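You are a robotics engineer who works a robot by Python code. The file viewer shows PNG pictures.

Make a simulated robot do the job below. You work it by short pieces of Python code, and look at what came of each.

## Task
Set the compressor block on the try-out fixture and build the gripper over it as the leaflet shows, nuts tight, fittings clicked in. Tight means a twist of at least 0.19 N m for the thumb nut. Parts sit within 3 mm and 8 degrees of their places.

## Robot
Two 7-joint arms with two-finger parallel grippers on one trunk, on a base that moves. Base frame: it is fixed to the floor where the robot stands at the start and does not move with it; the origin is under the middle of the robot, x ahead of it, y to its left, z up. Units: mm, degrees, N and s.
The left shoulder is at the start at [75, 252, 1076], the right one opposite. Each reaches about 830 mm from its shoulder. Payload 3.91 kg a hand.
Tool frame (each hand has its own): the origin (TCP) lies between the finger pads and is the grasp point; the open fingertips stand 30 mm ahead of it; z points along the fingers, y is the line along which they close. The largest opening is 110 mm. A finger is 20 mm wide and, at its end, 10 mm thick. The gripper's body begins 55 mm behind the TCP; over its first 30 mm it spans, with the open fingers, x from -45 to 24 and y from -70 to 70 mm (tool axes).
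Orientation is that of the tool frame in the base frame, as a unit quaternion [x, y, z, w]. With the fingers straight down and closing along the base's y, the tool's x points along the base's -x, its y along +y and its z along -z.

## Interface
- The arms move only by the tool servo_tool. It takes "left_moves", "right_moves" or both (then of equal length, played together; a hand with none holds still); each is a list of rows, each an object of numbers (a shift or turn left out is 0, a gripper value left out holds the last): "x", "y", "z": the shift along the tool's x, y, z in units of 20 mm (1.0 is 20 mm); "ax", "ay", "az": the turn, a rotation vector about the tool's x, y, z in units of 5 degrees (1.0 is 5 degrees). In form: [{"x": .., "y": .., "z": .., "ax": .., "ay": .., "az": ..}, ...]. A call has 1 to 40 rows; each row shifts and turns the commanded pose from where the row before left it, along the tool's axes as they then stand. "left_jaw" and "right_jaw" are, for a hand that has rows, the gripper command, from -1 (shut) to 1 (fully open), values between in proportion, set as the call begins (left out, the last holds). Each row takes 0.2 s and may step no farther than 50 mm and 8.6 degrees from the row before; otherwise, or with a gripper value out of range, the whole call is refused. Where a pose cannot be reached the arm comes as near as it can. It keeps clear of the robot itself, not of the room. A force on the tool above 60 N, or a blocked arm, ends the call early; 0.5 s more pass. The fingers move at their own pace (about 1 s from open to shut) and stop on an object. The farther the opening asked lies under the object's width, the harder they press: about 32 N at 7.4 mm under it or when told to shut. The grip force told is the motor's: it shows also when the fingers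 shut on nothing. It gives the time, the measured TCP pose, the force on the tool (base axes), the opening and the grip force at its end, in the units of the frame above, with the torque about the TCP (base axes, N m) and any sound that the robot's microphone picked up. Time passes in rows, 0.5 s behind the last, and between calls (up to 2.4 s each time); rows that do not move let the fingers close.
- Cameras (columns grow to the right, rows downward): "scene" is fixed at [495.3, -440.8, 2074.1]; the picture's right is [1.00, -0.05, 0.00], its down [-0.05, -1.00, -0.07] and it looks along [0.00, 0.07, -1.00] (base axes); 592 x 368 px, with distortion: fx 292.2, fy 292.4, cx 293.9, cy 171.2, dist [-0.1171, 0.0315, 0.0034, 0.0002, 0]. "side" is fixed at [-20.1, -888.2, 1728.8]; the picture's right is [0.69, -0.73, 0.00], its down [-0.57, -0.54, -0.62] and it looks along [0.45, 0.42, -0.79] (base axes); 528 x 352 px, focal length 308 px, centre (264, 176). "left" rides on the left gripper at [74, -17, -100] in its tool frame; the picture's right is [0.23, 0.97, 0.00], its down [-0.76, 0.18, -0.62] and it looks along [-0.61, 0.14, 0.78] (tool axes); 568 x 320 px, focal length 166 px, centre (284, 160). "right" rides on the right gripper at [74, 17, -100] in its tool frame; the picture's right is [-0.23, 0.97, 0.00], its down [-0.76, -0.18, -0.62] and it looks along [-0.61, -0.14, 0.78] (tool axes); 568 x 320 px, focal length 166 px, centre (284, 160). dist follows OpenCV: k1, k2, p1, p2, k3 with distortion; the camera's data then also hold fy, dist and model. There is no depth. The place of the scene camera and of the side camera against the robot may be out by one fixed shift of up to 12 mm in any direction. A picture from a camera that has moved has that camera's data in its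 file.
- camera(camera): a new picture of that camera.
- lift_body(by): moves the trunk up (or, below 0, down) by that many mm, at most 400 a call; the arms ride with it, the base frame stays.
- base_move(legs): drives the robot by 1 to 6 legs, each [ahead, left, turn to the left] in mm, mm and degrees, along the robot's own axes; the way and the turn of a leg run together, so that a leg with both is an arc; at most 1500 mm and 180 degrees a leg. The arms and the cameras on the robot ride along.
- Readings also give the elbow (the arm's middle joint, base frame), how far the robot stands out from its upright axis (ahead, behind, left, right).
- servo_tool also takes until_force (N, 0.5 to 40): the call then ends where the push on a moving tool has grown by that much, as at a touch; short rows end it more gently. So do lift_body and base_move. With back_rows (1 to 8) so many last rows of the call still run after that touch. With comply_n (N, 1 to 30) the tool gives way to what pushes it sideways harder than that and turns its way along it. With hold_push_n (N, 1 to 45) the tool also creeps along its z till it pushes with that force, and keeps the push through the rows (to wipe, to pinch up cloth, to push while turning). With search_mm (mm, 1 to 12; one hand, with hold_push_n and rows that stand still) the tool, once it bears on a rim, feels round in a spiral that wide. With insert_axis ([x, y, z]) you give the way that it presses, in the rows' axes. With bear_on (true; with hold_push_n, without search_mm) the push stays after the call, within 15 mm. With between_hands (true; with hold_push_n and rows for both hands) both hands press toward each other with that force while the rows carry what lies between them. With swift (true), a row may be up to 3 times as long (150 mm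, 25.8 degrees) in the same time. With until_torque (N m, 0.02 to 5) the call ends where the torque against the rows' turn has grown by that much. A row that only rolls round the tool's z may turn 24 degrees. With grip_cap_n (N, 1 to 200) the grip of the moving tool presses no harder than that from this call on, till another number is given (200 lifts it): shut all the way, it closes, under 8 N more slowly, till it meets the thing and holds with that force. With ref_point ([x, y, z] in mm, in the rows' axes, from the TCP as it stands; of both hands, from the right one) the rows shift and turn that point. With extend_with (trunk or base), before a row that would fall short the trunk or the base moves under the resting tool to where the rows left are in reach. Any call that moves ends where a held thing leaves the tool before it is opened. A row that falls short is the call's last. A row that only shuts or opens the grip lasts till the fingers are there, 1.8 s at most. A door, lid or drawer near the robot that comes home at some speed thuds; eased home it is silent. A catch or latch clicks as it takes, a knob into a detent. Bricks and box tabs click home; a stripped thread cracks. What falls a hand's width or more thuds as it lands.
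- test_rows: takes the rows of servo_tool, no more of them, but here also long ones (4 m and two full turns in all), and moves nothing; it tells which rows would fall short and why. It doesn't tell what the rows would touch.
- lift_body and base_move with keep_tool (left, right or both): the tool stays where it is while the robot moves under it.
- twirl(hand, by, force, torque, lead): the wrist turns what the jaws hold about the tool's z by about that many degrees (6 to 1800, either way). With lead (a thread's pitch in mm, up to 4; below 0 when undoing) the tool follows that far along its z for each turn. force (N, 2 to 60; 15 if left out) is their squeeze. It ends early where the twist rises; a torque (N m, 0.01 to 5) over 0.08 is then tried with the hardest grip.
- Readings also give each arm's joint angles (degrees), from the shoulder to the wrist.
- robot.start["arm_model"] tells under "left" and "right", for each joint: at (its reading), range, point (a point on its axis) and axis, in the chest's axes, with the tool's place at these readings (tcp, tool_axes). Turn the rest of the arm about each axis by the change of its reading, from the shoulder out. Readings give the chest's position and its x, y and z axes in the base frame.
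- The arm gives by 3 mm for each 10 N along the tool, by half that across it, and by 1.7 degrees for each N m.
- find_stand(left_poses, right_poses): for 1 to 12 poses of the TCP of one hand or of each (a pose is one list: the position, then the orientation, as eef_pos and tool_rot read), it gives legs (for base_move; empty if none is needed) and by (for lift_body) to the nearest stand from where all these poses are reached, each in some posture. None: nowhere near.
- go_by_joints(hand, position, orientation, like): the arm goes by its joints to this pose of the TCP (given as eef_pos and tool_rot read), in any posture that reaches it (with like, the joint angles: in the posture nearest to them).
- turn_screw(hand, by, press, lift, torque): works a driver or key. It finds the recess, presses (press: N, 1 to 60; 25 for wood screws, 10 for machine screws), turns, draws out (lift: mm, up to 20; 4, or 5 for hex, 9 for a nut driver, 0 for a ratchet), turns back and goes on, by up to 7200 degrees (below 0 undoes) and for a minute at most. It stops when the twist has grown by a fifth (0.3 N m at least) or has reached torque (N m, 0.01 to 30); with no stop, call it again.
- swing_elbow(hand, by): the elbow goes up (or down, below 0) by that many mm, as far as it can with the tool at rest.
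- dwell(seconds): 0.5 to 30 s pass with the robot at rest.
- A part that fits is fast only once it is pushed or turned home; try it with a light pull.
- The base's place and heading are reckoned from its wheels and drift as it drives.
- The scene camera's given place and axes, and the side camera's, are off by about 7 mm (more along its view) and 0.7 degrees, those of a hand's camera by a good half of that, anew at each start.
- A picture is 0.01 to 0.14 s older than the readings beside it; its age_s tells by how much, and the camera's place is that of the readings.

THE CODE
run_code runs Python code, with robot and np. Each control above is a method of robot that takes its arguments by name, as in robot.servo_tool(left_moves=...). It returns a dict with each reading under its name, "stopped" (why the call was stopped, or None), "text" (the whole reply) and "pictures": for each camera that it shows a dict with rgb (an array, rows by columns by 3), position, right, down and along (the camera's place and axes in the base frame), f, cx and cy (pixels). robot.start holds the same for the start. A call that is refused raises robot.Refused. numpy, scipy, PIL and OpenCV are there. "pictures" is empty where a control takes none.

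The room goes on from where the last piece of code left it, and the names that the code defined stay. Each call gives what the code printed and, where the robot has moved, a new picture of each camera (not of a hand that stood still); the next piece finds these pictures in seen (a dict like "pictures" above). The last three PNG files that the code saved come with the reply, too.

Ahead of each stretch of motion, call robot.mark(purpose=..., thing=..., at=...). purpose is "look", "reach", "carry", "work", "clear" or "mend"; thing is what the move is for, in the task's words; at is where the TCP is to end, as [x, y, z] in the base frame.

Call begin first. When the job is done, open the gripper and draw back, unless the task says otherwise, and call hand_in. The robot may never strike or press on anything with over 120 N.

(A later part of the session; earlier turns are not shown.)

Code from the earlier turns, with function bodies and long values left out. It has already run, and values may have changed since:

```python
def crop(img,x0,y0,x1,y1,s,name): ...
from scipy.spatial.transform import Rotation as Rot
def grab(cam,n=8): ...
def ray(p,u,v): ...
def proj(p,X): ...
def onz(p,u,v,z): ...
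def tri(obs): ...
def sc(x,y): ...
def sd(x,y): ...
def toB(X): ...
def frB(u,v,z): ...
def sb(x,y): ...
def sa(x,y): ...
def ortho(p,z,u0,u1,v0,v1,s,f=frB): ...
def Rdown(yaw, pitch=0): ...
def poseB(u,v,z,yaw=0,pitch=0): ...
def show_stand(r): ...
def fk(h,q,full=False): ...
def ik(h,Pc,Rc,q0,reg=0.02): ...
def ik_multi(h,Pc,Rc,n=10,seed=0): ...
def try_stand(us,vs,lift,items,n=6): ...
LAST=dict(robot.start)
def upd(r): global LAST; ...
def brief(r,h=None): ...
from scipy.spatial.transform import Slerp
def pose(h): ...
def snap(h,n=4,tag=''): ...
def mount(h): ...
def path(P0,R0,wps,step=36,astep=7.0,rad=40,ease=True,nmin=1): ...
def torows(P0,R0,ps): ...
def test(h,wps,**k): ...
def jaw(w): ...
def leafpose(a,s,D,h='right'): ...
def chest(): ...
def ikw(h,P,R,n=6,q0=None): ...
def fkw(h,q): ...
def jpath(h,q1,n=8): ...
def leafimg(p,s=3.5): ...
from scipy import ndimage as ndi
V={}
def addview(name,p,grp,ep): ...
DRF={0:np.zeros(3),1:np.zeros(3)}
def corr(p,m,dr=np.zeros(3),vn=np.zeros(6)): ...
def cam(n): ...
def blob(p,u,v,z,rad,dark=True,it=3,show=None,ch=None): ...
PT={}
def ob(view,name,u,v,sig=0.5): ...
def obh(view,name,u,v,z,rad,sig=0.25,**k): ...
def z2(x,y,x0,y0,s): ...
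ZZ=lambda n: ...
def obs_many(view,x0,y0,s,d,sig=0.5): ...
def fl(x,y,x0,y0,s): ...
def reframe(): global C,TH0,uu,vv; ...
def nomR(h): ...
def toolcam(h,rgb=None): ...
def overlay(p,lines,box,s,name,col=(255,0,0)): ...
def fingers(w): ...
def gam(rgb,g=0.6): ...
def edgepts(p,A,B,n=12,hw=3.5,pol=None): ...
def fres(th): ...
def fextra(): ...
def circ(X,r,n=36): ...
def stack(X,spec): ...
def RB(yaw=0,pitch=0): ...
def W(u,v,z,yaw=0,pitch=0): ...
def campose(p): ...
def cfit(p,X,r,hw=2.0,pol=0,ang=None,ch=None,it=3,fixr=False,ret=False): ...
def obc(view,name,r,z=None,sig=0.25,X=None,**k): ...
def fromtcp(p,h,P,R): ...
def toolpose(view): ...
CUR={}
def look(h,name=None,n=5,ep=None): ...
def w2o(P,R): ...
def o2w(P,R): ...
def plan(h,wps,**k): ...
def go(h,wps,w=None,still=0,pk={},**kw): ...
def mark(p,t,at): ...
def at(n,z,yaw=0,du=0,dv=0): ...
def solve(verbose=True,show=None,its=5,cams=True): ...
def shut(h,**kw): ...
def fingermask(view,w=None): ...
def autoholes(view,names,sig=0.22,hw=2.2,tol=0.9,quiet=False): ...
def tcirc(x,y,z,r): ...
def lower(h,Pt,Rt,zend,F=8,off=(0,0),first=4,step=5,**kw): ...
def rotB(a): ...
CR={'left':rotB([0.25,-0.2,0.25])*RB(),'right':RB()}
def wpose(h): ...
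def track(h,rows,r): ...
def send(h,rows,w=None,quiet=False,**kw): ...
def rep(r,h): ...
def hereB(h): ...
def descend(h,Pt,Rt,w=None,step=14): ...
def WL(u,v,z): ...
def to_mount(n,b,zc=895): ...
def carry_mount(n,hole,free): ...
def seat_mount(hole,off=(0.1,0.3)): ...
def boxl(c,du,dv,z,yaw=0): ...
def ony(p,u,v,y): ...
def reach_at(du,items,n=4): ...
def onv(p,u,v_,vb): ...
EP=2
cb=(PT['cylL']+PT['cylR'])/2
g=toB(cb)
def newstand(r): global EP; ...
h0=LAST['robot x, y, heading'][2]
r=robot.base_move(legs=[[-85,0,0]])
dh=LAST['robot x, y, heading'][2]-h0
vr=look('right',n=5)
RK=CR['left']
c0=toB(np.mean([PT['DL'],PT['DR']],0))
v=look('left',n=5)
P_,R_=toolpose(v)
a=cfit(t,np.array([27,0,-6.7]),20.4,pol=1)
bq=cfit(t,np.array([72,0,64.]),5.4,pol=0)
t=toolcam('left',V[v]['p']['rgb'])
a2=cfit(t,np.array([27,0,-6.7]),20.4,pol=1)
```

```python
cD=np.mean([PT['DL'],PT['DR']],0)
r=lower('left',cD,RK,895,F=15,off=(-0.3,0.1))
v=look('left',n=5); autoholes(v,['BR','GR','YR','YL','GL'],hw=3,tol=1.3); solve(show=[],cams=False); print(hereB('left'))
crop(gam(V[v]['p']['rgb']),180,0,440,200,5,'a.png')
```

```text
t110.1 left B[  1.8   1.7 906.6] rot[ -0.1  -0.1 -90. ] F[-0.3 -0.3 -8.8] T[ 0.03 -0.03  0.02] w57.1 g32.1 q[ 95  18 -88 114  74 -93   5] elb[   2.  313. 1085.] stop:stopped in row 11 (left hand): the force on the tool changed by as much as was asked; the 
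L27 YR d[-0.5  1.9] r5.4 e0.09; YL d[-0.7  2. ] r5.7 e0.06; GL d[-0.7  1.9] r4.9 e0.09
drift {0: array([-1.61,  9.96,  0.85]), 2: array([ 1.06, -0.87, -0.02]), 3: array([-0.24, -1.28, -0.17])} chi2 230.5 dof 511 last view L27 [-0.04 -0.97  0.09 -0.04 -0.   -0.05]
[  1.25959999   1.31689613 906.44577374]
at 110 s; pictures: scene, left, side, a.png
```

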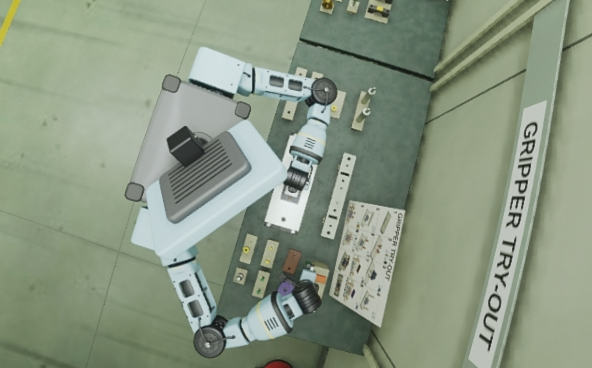

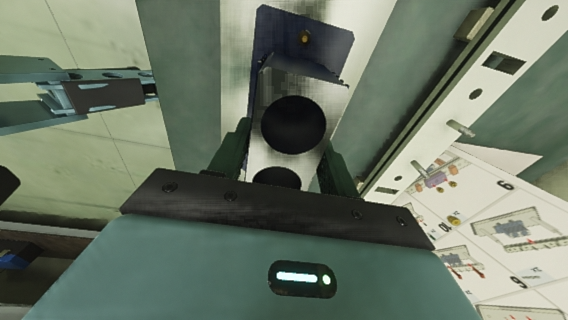

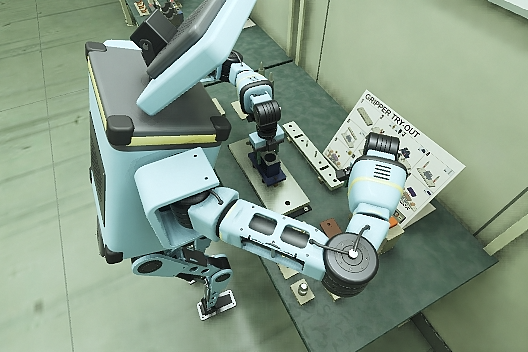

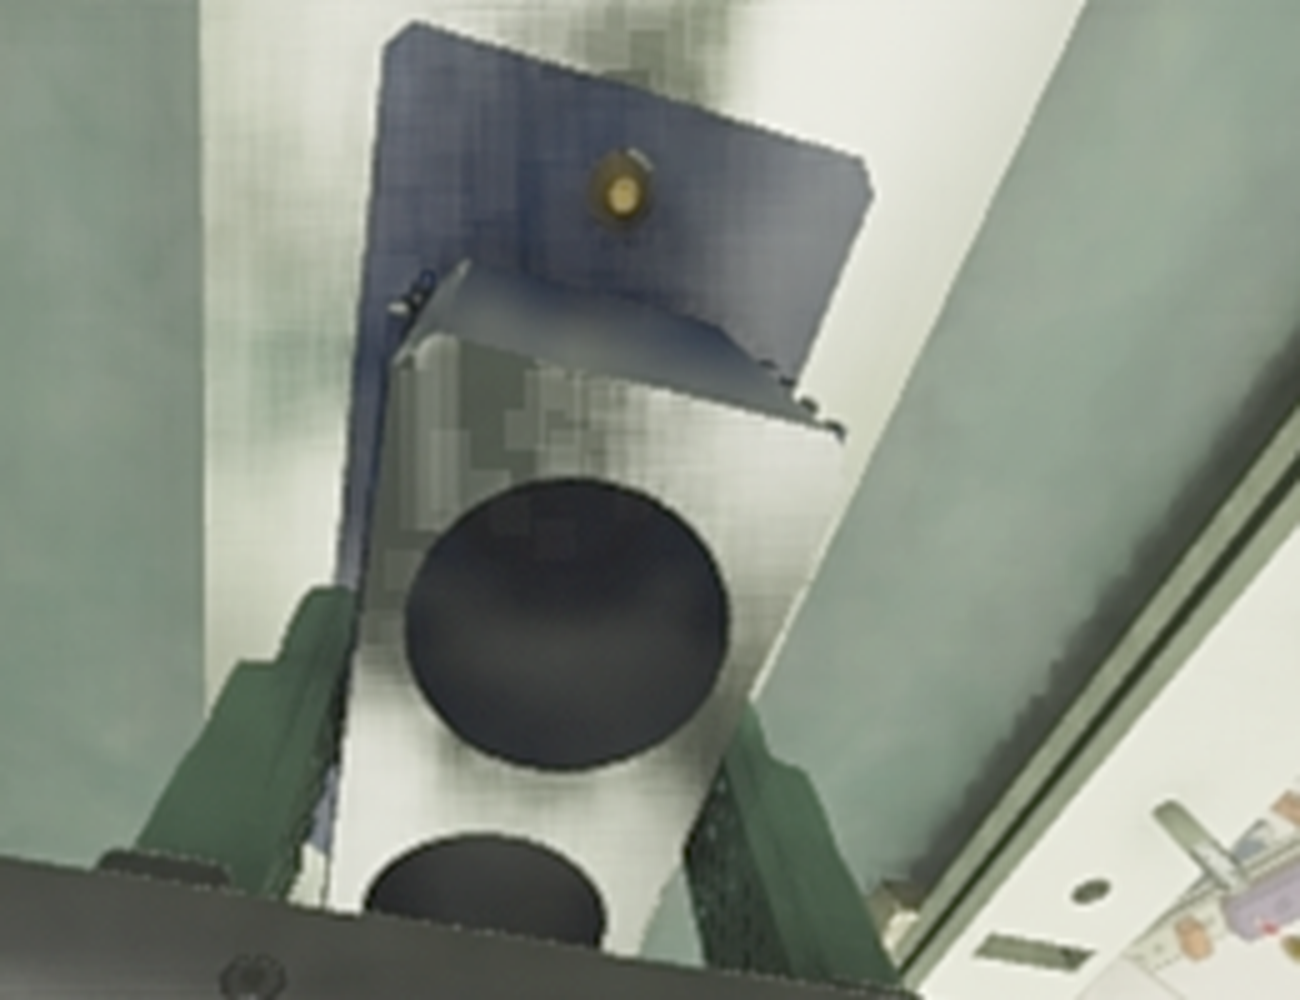

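```python
def plumbz(view,u,v_,X):
    o,d=ray(cam(view),u,v_); t=((X[:2]-o[:2])@d[:2])/(d[:2]@d[:2]); Y=o+t*d; return Y[2],np.linalg.norm(Y[:2]-X[:2])
print(plumbz('L3',*z2(352,317,200,40,6),PT['hdNR']),PT['hdNR'][2])
print(plumbz('L3',*z2(1078,483,200,40,6),PT['hdNL']))
print(plumbz('L9',*z2(338,180,220,60,8),PT['hmNR']),PT['hmNR'][2])
print(plumbz('L22',*z2(560,236,60,0,4),PT['hpFR']),PT['hpFR'][2])
print(plumbz('L0',*z2(212,98,0,20,5),PT['hmNR']))
print([ (n,round(PT[n][2],1)) for n in ['FL','m1','bkhL','cylL','hnNR','lfBL','lfBR']])
cur=dict(cam('side')); cur['rgb']=grab('side',8)['rgb']
c0=np.mean([PT['DL'],PT['DR']],0)
overlay(cur,[boxl(c0,80,170,829.3),boxl(c0,80,170,841.3),boxl(c0,54,115,912)],(235,135,305,205),14,'a.png')
```

```text
(np.float64(782.0615441552698), np.float64(0.3734931620436566)) 805.0299831679054
(np.float64(783.1662904550276), np.float64(0.11674532481772694))
(np.float64(781.9079125830082), np.float64(0.2558638517539271)) 804.923934886772
(np.float64(782.6687665614006), np.float64(0.15502545594698222)) 807.2284861527071
(np.float64(781.2041317376), np.float64(0.3654966439500008))
[('FL', np.float64(808.9)), ('m1', np.float64(825.5)), ('bkhL', np.float64(790.1)), ('cylL', np.float64(860.8)), ('hnNR', np.float64(785.8)), ('lfBL', np.float64(784.1)), ('lfBR', np.float64(775.1))]
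at 110 s; pictures: a.png
```

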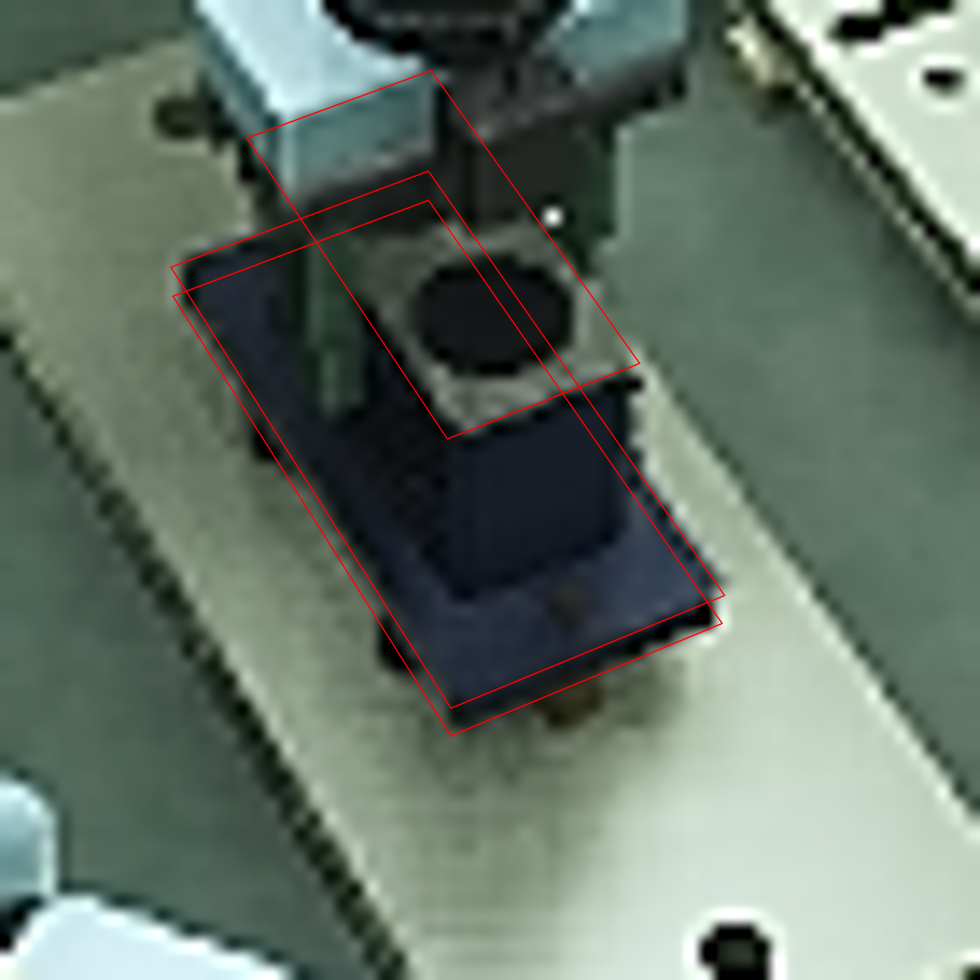

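```python
mark('work','compressor block',frB(1,1,902))
r=send('left',[dict(z=0.1),dict(z=0.1),dict(z=0.1),dict(z=0.075),{},{}])
v=look('left',n=5); autoholes(v,['BR','GR','YR','YL','GL'],hw=3,tol=1.3); solve(show=[],cams=False); print(hereB('left'))
t=toolcam('left',V[v]['p']['rgb']); print(cfit(t,np.array([27,0,-6.7]),20.4,pol=1))
```

```text
t111.3 left B[  1.9   1.6 906.6] rot[ -0.1  -0.1 -90.1] F[-0.7  2.1  8.7] T[0.07 0.02 0.01] w57.1 g31.9 q[ 95  18 -88 114  74 -93   5] elb[   2.  313. 1085.] stop:
L28 YR d[-0.7  1.5] r5.4 e0.10; YL d[-0.7  1.4] r5.8 e0.09; GL d[-0.7  1.3] r4.9 e0.12
drift {0: array([-1.59,  9.96,  0.85]), 2: array([ 1.06, -0.88, -0.02]), 3: array([-0.26, -1.48, -0.19])} chi2 232.7 dof 517 last view L28 [-0.01 -0.77  0.15 -0.04 -0.01 -0.03]
[  1.17941681   1.71326744 906.50364022]
(array([26.41411829,  0.17827343, -6.7       ]), np.float64(20.74166861131042), np.float64(0.05024521255230005))
at 111 s; pictures: scene, side
```

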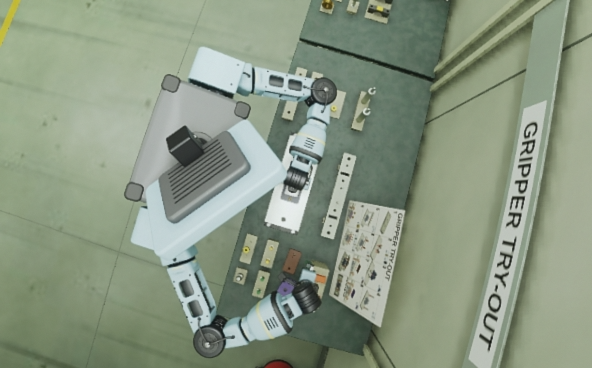

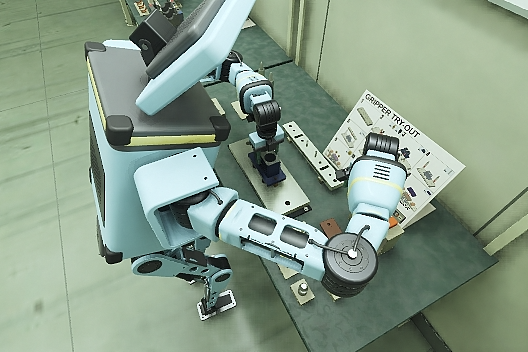

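```python
L_=stack(PT['MRF'],[(808.9,12),(829.4,12)])+stack(PT['MRN'],[(808.9,12),(829.4,12)])+stack(PT['DR'],[(808.9,10.7),(828.7,10.7),(844.5,4.6),(851,2)])
overlay(cam('L16'),L_,(125,10,245,130),9,'a.png')
cb0=(PT['cylL']+PT['cylR'])/2
overlay(dict(cam('L21'),rgb=gam(V['L21']['p']['rgb'])),[boxl(cb0,80,170,790.1),boxl(cb0,80,170,780.5),boxl(cb0,54,116,860.8)],(315,30,425,155),9,'b.png')
overlay(dict(cam('R2'),rgb=gam(V['R2']['p']['rgb'])),[boxl(cb0,80,170,790.1),boxl(cb0,80,170,780.5),boxl(cb0,54,116,860.8)],(430,35,560,115),10,'c.png')
```

```text
at 111 s; pictures: a.png, b.png, c.png
```

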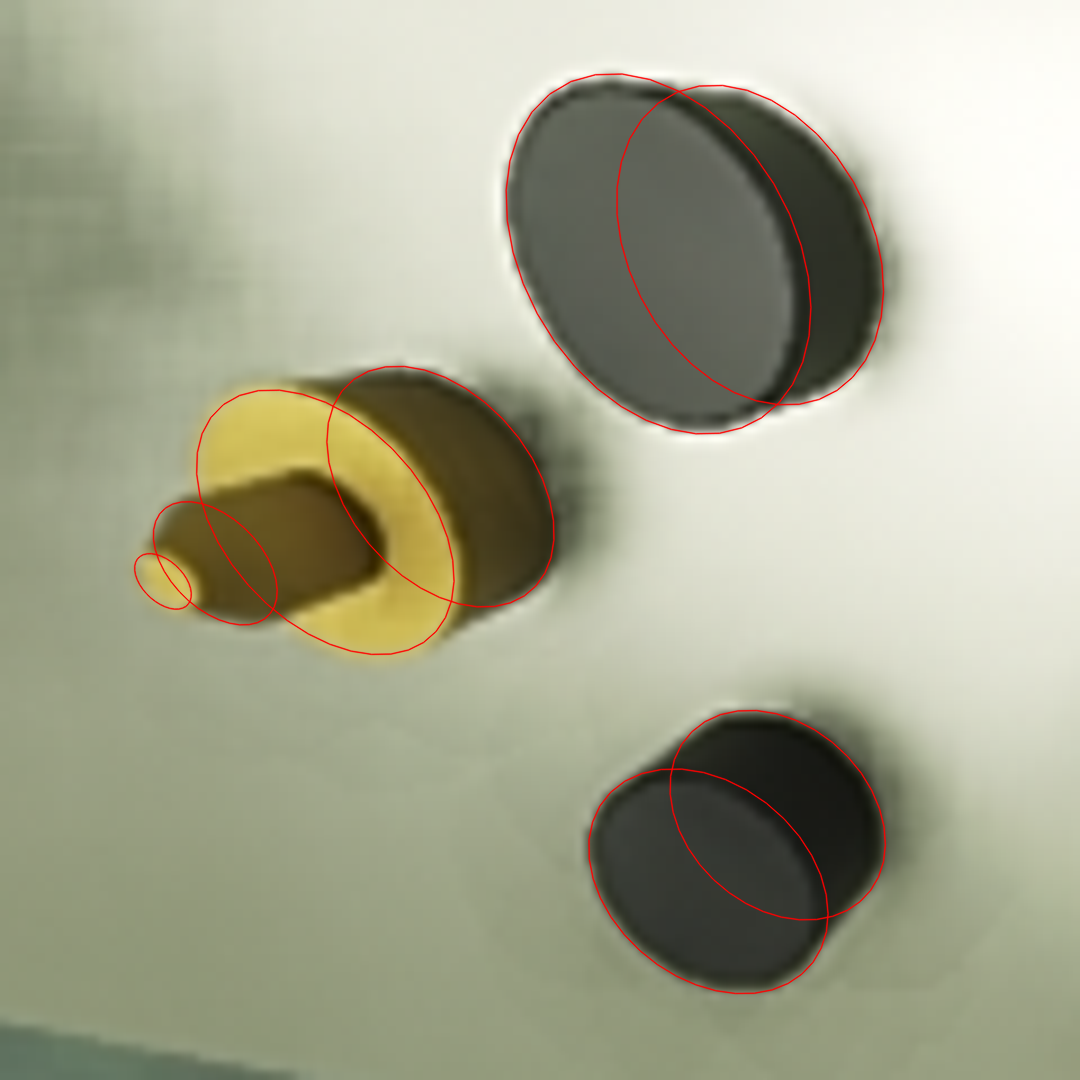

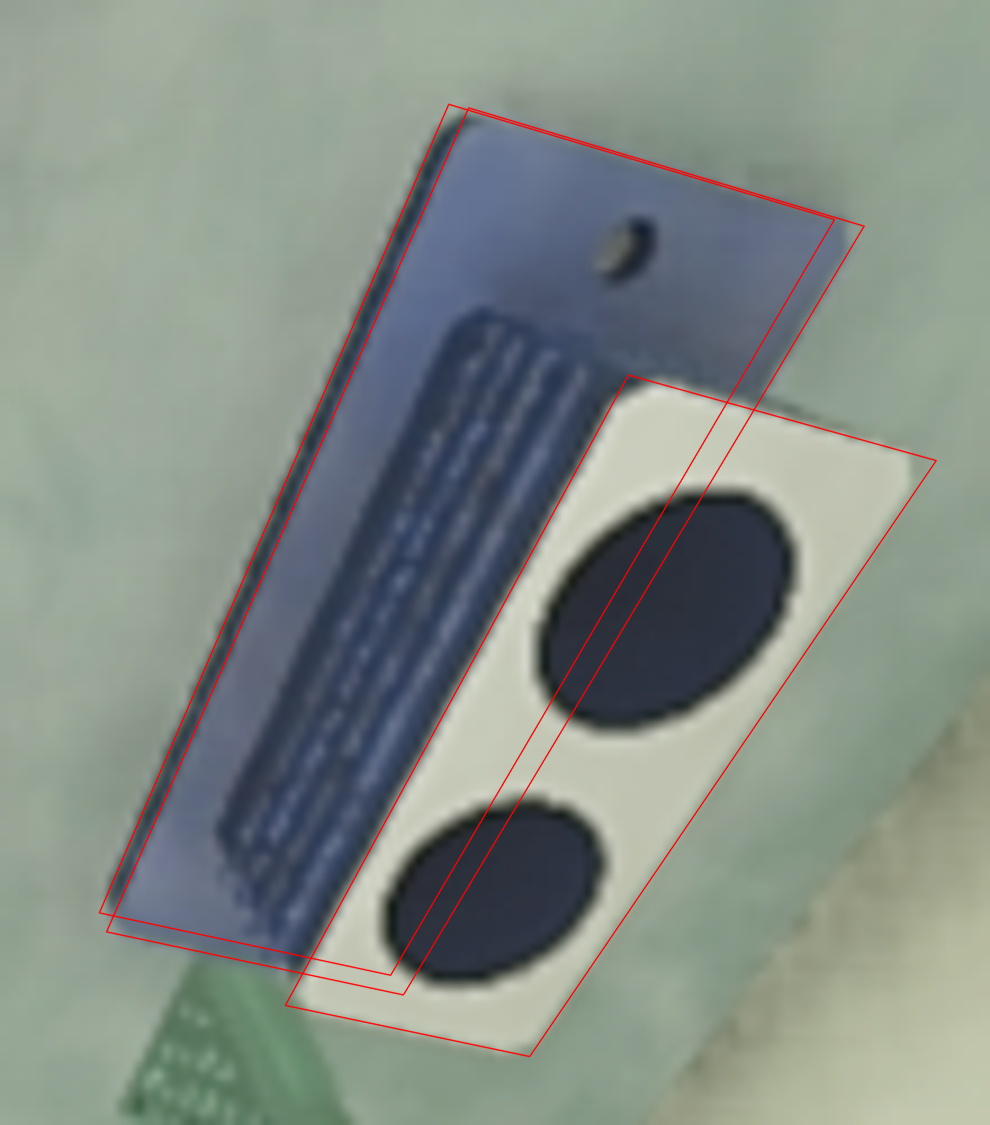

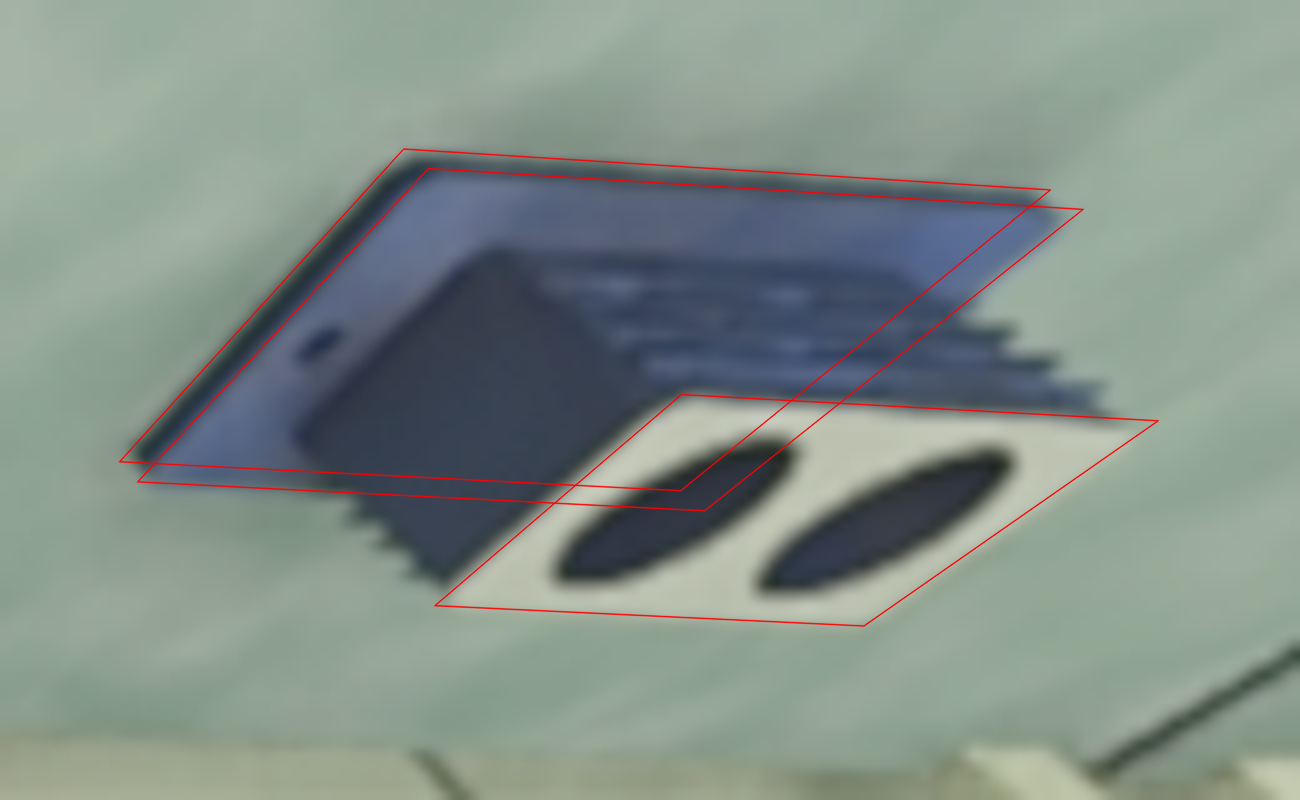

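```python
def sweep(va,vb,u0,u1,v0,v1,zs):
    out=[]
    for z in zs:
        A=ortho(cam(va),z,u0,u1,v0,v1,1.0).astype(np.float32).mean(2); B=ortho(cam(vb),z,u0,u1,v0,v1,1.0).astype(np.float32).mean(2)
        f=lambda a:(ndi.gaussian_filter(np.log(a+5),1.5)-ndi.gaussian_filter(np.log(a+5),6))[6:-6,6:-6]
        a,b=f(A),f(B); out.append(np.corrcoef(a.ravel(),b.ravel())[0,1])
    return np.array(out)
zs=np.arange(770,790,1.)
for a in [('L21','L22',245,325,240,370),('L21','L22',240,310,200,300),('L1','L2',-20,40,250,390),('L2','L6',-80,20,530,590),('L2','L3',-80,-20,250,380),('R4','R6',90,160,-270,-190)]:
    s=sweep(*a,zs); print(a,zs[s.argmax()],s.max().round(2),s.round(2)[::2])
for vw in ['L26','L27','L28','L16','L10']:
    p=cam(vw); o=[]
    for u_ in(75.5,-74.5):
        rng=(20,75) if vw in('L26','L27','L28') else ((-120,-70) if u_>0 else (120,170))
        if u_<0 and vw in('L26','L27','L28'): rng=(-20,60)
        e=edgepts(p,frB(u_,rng[0],808.9),frB(u_,rng[1],808.9),10,hw=3); o.append(np.median([toB(onz(p,a,b,808.9))[0] for a,b in e[:,:2]]))
    print(vw,np.round(o,2),round(o[0]-o[1],2),p['position'][2].round(1))
```

```text
('L21', 'L22', 245, 325, 240, 370) 779.0 0.75 [0.39 0.52 0.62 0.71 0.75 0.74 0.68 0.59 0.47 0.35]
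('L21', 'L22', 240, 310, 200, 300) 777.0 0.25 [0.17 0.21 0.24 0.25 0.25 0.24 0.22 0.2  0.17 0.16]
('L1', 'L2', -20, 40, 250, 390) 775.0 0.26 [0.24 0.25 0.26 0.26 0.25 0.23 0.21 0.18 0.15 0.12]
('L2', 'L6', -80, 20, 530, 590) 770.0 -0.08 [-0.08 -0.19 -0.25 -0.27 -0.29 -0.3  -0.3  -0.29 -0.28 -0.27]
('L2', 'L3', -80, -20, 250, 380) 778.0 0.86 [0.74 0.8  0.83 0.85 0.86 0.86 0.84 0.81 0.76 0.71]
('R4', 'R6', 90, 160, -270, -190) 770.0 0.13 [0.13 0.13 0.13 0.12 0.12 0.11 0.1  0.09 0.08 0.07]
L26 [ 75.6  -74.62] 150.21 1044.7
L27 [ 75.28 -74.79] 150.07 1009.0
L28 [ 75.37 -74.76] 150.13 1009.1
L16 [ 75.67 -74.29] 149.96 981.6
L10 [ 75.81 -74.51] 150.32 978.7
at 111 s; pictures: none, as the robot has not moved
```

```python
b=hereB('left'); mark('clear','compressor block',frB(b[0],b[1],965))
send('left',[dict(z=-0.15)],w=78)
RK=CR['left']
def WK(u,v,z): return (frB(u,v,z),RK)
p1=toB(PT['p1top']); mark('reach','post',frB(p1[0],p1[1],930))
b=hereB('left')
rows=plan('left',[WK(b[0],b[1],970),WK(p1[0]-40,p1[1]-70,1020),WK(p1[0],p1[1],1014)],rad=30)
send('left',rows)
v=look('left',n=5); autoholes(v,['BL','GL','FL'],hw=3,tol=1.3); solve(show=['p1top'],cams=False); print(hereB('left'))
overlay(cam(v),stack(PT['p1top'],[(807.3,13.5),(933,13.5),(963,5.5),(972.4,2)]),(215,0,385,150),7,'a.png')
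```

```text
t112.1 left B[  1.1   2.3 901.7] rot[ -0.1  -0.1 -90.1] F[-0.3  0.6  0.6] T[-0.02  0.    0.  ] w77.9 g0.0 q[ 94  18 -88 114  73 -93   5] elb[  -4.  312. 1081.] stop:
t115.7 left B[ 201.1  349.1 1011.5] rot[ -0.1  -0.1 -90.1] F[-0.3  0.1  0.2] T[ 0.01 -0.01 -0.01] w77.9 g0.1 q[104  50 -75  81  84 -98 -60] elb[ -81.  478. 1158.] stop:
L29 BL d[-2.4  0.8] r6.0 e0.09; GL d[-2.8  1.1] r3.7 e0.07
drift {0: array([-1.66,  9.87,  0.86]), 2: array([ 1.03, -0.8 , -0.02]), 3: array([ 0.16, -1.5 , -0.23])} chi2 238.3 dof 521 last view L29 [ 0.84 -0.48  0.23 -0.05 -0.05  0.06]
p1top [200.2 351.  972.5] [0.5 0.5 1. ]
[ 200.33980674  349.17380624 1012.93595146]
at 116 s; pictures: scene, left, side, a.png
```

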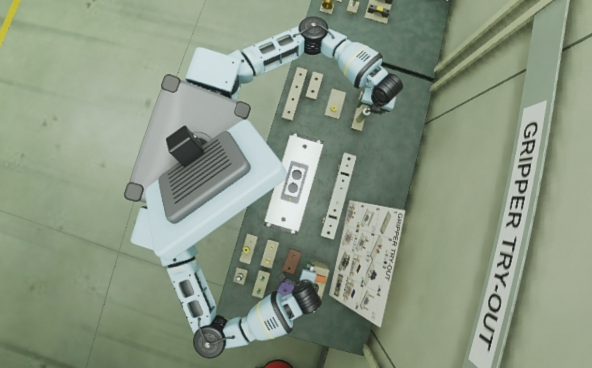

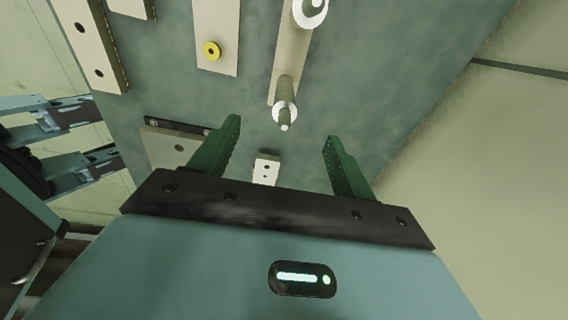

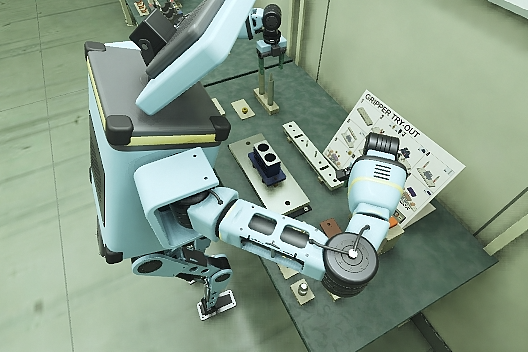

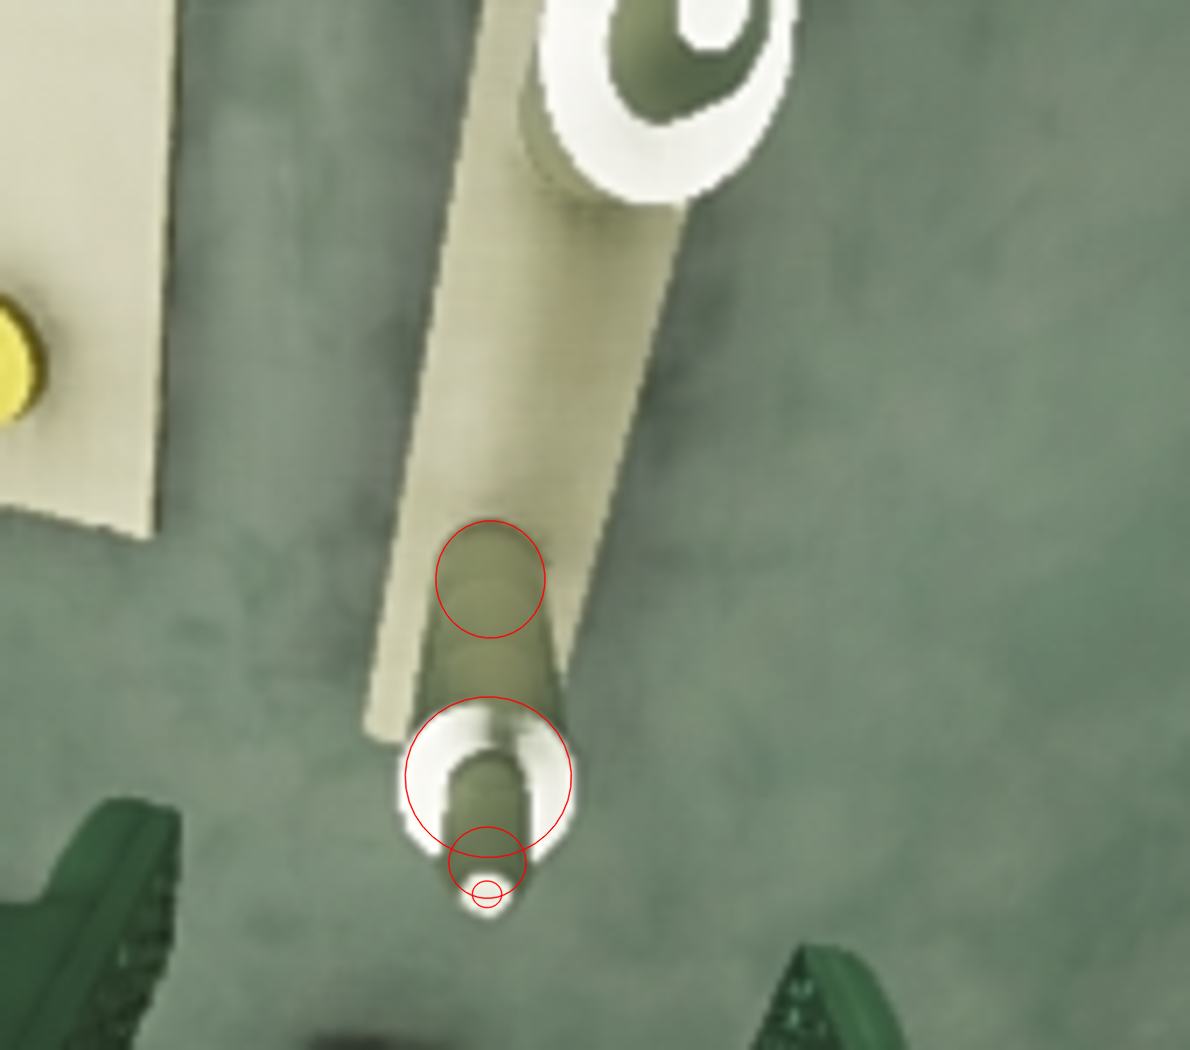

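```python
p1=toB(PT['p1top'])
descend('left',frB(p1[0],p1[1],932),RK,w=50,step=20)
r=shut('left'); assert 24<r['left_width']<30
f=toB(PT['FR']); mark('carry','post',frB(f[0],f[1],934))
wps=[WK(p1[0],p1[1],995),WK(115,250,1000),WK(105,-110,1000),WK(f[0]+5,f[1],995),WK(f[0],f[1],974)]
go('left',wps,pk=dict(rad=45,step=34))
v=look('left',n=5); autoholes(v,['BR','GR','YR','FR'],hw=3,tol=1.3)
overlay(cam(v),[circ(PT['FR'],9.8),[PT['fxFL'],PT['fxFR'],PT['fxNR'],PT['fxNL']]],(200,40,380,190),7,'a.png')
overlay(toolcam('left',gam(V[v]['p']['rgb'],0.8)),[tcirc(0,0,124.7,14),tcirc(0,0,-4,14),tcirc(0,0,148,9)],(250,70,325,180),10,'b.png')
```

```text
t117.2 left B[202.3 351.2 931.7] rot[ -0.1  -0.1 -90.1] F[-1.1  0.4 -0.4] T[ 0.   -0.04  0.02] w49.9 g0.0 q[ 98  50 -78  80  81 -89 -61] elb[ -85.  477. 1128.] stop:
t118.0 left B[201.8 351.3 931.8] rot[ -0.1  -0.1 -90.1] F[-1.2 -0.4  0.6] T[-0.03  0.04 -0.04] w27.6 g32.1 q[ 98  50 -78  80  81 -89 -61] elb[ -85.  477. 1128.] stop:
t122.9 left B[  -1.2 -162.5  973.3] rot[ -0.1  -0.  -90.1] F[ 0.8 -0.5 -7.2] T[-0.03 -0.05  0.  ] w27.6 g31.7 q[102 -11 -84  87  80 -97   7] elb[   5.  146. 1128.] stop:
L30 BR d[-1.1 -0.4] r6.8 e0.10; GR d[-1.  -0.6] r4.4 e0.08; YR d[-0.8 -0.8] r5.6 e0.08; FR(x) d[-1.  -0.7] r10.2 e0.47
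at 123 s; pictures: scene, left, side, a.png, b.png
```

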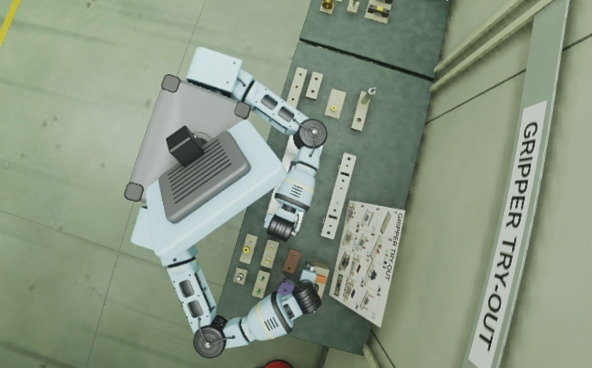

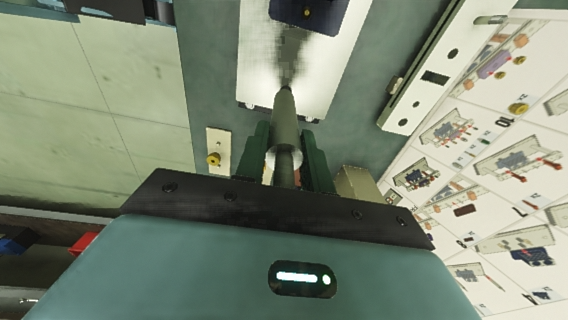

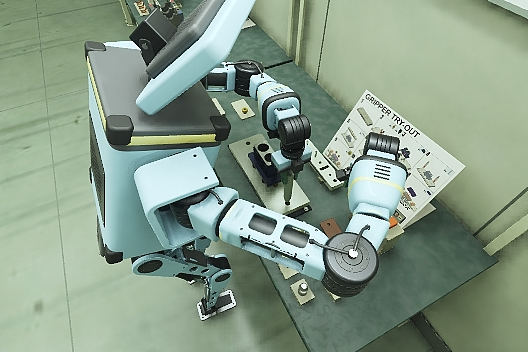

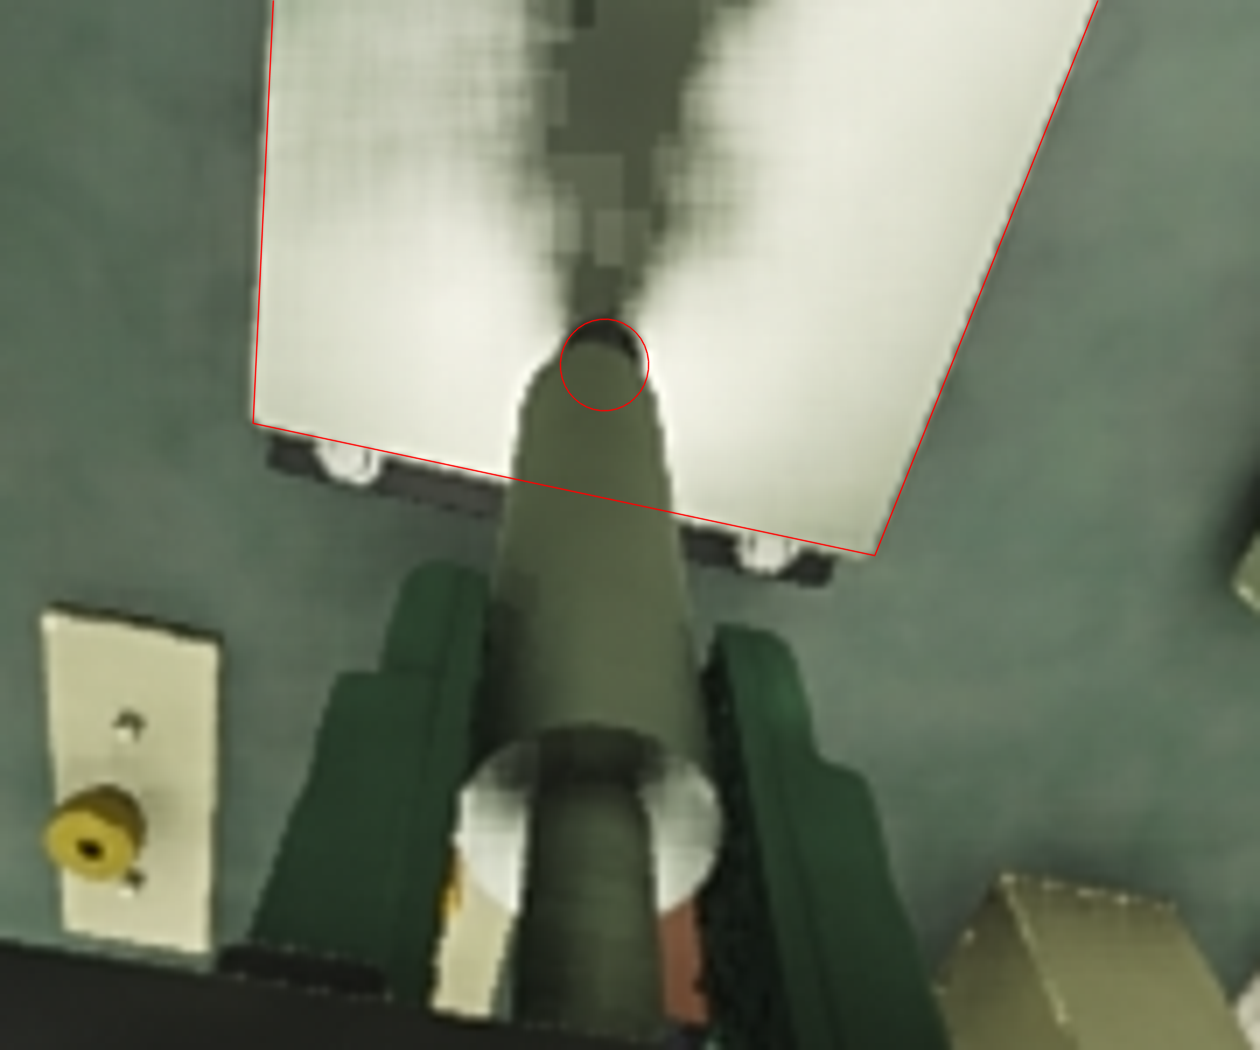

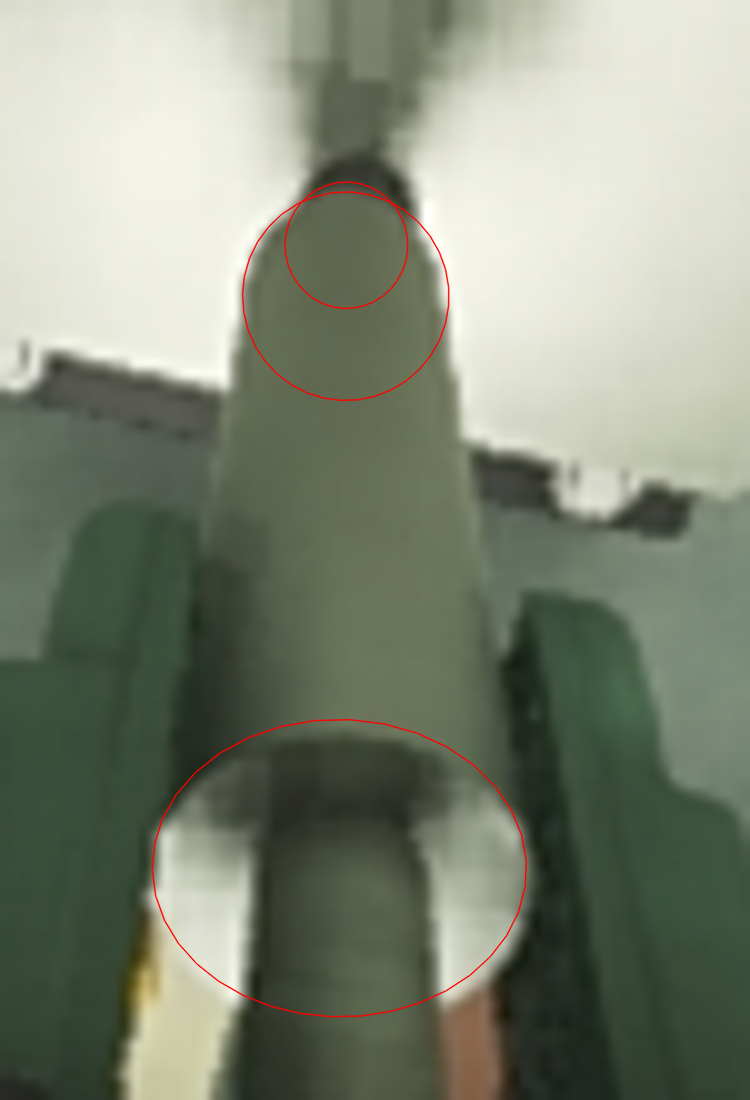

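```python
obs_many(v,200,40,7,dict(fxFR=(872,557),fxNR=(251,426),nutR=(90,848)),sig=0.4); solve(show=['nutR'],cams=False); P_,R_=toolpose(v); print(toB(P_),R_.inv().apply(PT['FR']-P_))
def lower(h,Pt,Rt,zend,F=8,off=(0,0,0),first=4,step=5,**kw):
    """centre the held thing's point off (tool axes) over Pt while starting down, then straight down to zend"""
    P0,R0=wpose(h); Rm=toolpose(CUR[h][0])[1] if CUR.get(h,(0,0))[1]==LAST['t'] else R0; Ra=Rt*R0.inv()*Rm
    off=np.r_[off,0][:3]; Q=np.array(Pt,float)-Ra.apply(off); z=P0[2]-first
    ps=[(np.r_[(P0[:2]+Q[:2])/2,P0[2]-first/2],Slerp([0,1],Rot.concatenate([R0,Rt]))(0.5)),(np.r_[Q[:2],z],Rt)]
    n=int(np.ceil((z-zend)/step))
    ps+=[(np.r_[Q[:2],zz],Rt) for zz in np.linspace(z,zend,n+1)[1:]]
    return send(h,torows(P0,R0,ps),until_force=F,**kw)
r=lower('left',PT['FR'],RK,926,F=11,off=(-0.7,0,140))
v=look('left',n=5); autoholes(v,['BR','GR','YR'],hw=3,tol=1.3); solve(show=[],cams=False); print(hereB('left'))
```

```text
drift {0: array([-1.64,  9.88,  0.86]), 2: array([ 1.05, -0.78, -0.02]), 3: array([ 0.21, -1.49, -0.21])} chi2 240.4 dof 533 last view L30 [ 0.35  0.26  0.21  0.01 -0.04  0.02]
nutR [-115.9 -333.2  807.5] [0.8 0.8 1.5]
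[  -1.61632022 -162.15532367  974.26017637] [ -1.46859462   2.35034964 165.41828678]
t125.8 left B[   0.5 -163.2  934.5] rot[ -0.1  -0.1 -90.1] F[ 0.2 -0.5 -5.5] T[ 0.01 -0.03 -0.01] w27.6 g32.1 q[ 99 -11 -88  86  77 -94   5] elb[   0.  147. 1110.] stop:stopped in row 11 (left hand): the force on the tool changed by as much as was asked; the 
L31 BR d[ 0.6 -0.8] r7.0 e0.14; GR d[ 0.5 -0.6] r4.6 e0.09; YR d[ 0.4 -0.6] r5.8 e0.13
drift {0: array([-1.66,  9.87,  0.86]), 2: array([ 1.05, -0.79, -0.02]), 3: array([ 0.2 , -1.41, -0.21])} chi2 241.1 dof 539 last view L31 [ 0.01  0.38 -0.18  0.03  0.01  0.01]
[   0.85711043 -163.50884305  934.03382396]
at 126 s; pictures: scene, left, side
```

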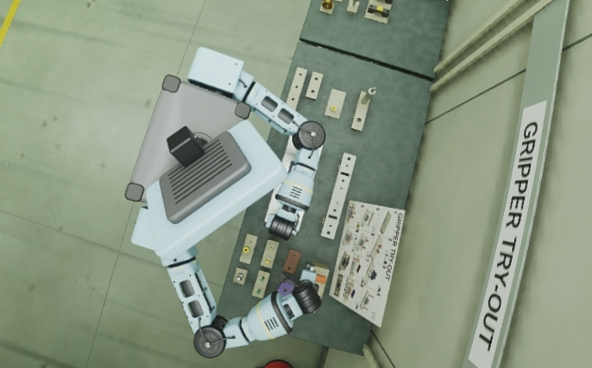

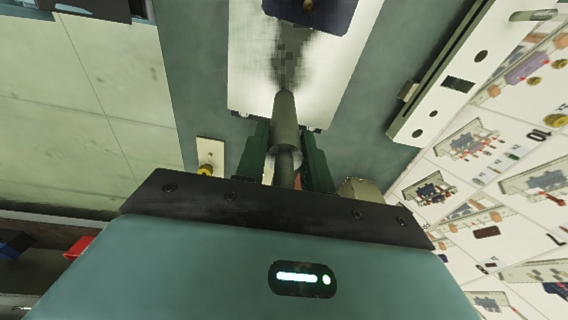

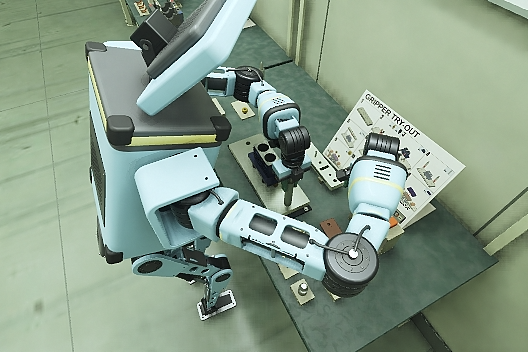

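```python
b=hereB('left'); mark('clear','post',frB(b[0],b[1],1020))
send('left',[{}],w=50)
p2=toB(PT['p2top']); mark('reach','second post',frB(p2[0],p2[1],932))
go('left',[WK(b[0],b[1],1030),WK(p2[0],p2[1],1016)],pk=dict(rad=30,step=40))
v=look('left',n=5); autoholes(v,['BL','GL','FL'],hw=3,tol=1.3)
obc(v,'nutL',12.7,ch=[1,0,-1],hw=3,sig=0.4); obc(v,'p2top',3.2,hw=2.5,pol=-1); obc('L29','p1top',3.2,hw=2.5,pol=-1)
solve(show=['p2top','p1top','nutL'],cams=False); print(hereB('left'))
overlay(cam(v),stack(PT['p2top'],[(807.3,14),(936,14),(963,5.7),(972.4,3)]),(215,30,385,150),7,'a.png')
```

```text
t126.6 left B[   0.5 -163.3  934.5] rot[ -0.1  -0.1 -90.1] F[0.1 1.  0. ] T[ 0.   -0.01 -0.02] w49.8 g0.0 q[ 99 -11 -88  86  77 -94   5] elb[   0.  147. 1110.] stop:
t131.1 left B[ 205.6  440.1 1011.2] rot[ -0.2  -0.2 -90.2] F[ 0.  -0.3  0.4] T[ 0.   -0.01  0.01] w49.8 g0.0 q[106  55 -76  71  84 -98 -75] elb[ -97.  493. 1163.] stop:
L32 
L32 nutL shift [0.46 1.19] r 12.84 e 0.29
L32 p2top shift [-0.58  0.45] r 3.18 e 0.09
L29 p1top shift [-0.15  0.05] r 3.26 e 0.09
drift {0: array([-1.68,  9.88,  0.86]), 2: array([ 1.08, -0.79, -0.02]), 3: array([ 0.23, -1.47, -0.22])} chi2 242.1 dof 545 last view L32 [-0.1  -0.24  0.18 -0.02  0.02  0.  ]
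nutL [ 77.9 369.6 806.7] [0.5 0.4 0.9]
p1top [200.1 351.1 972.5] [0.5 0.5 0.9]
p2top [200.4 440.8 972.5] [0.7 0.6 0.9]
[ 205.08662754  439.28374341 1011.5589646 ]
at 131 s; pictures: scene, left, side, a.png
```

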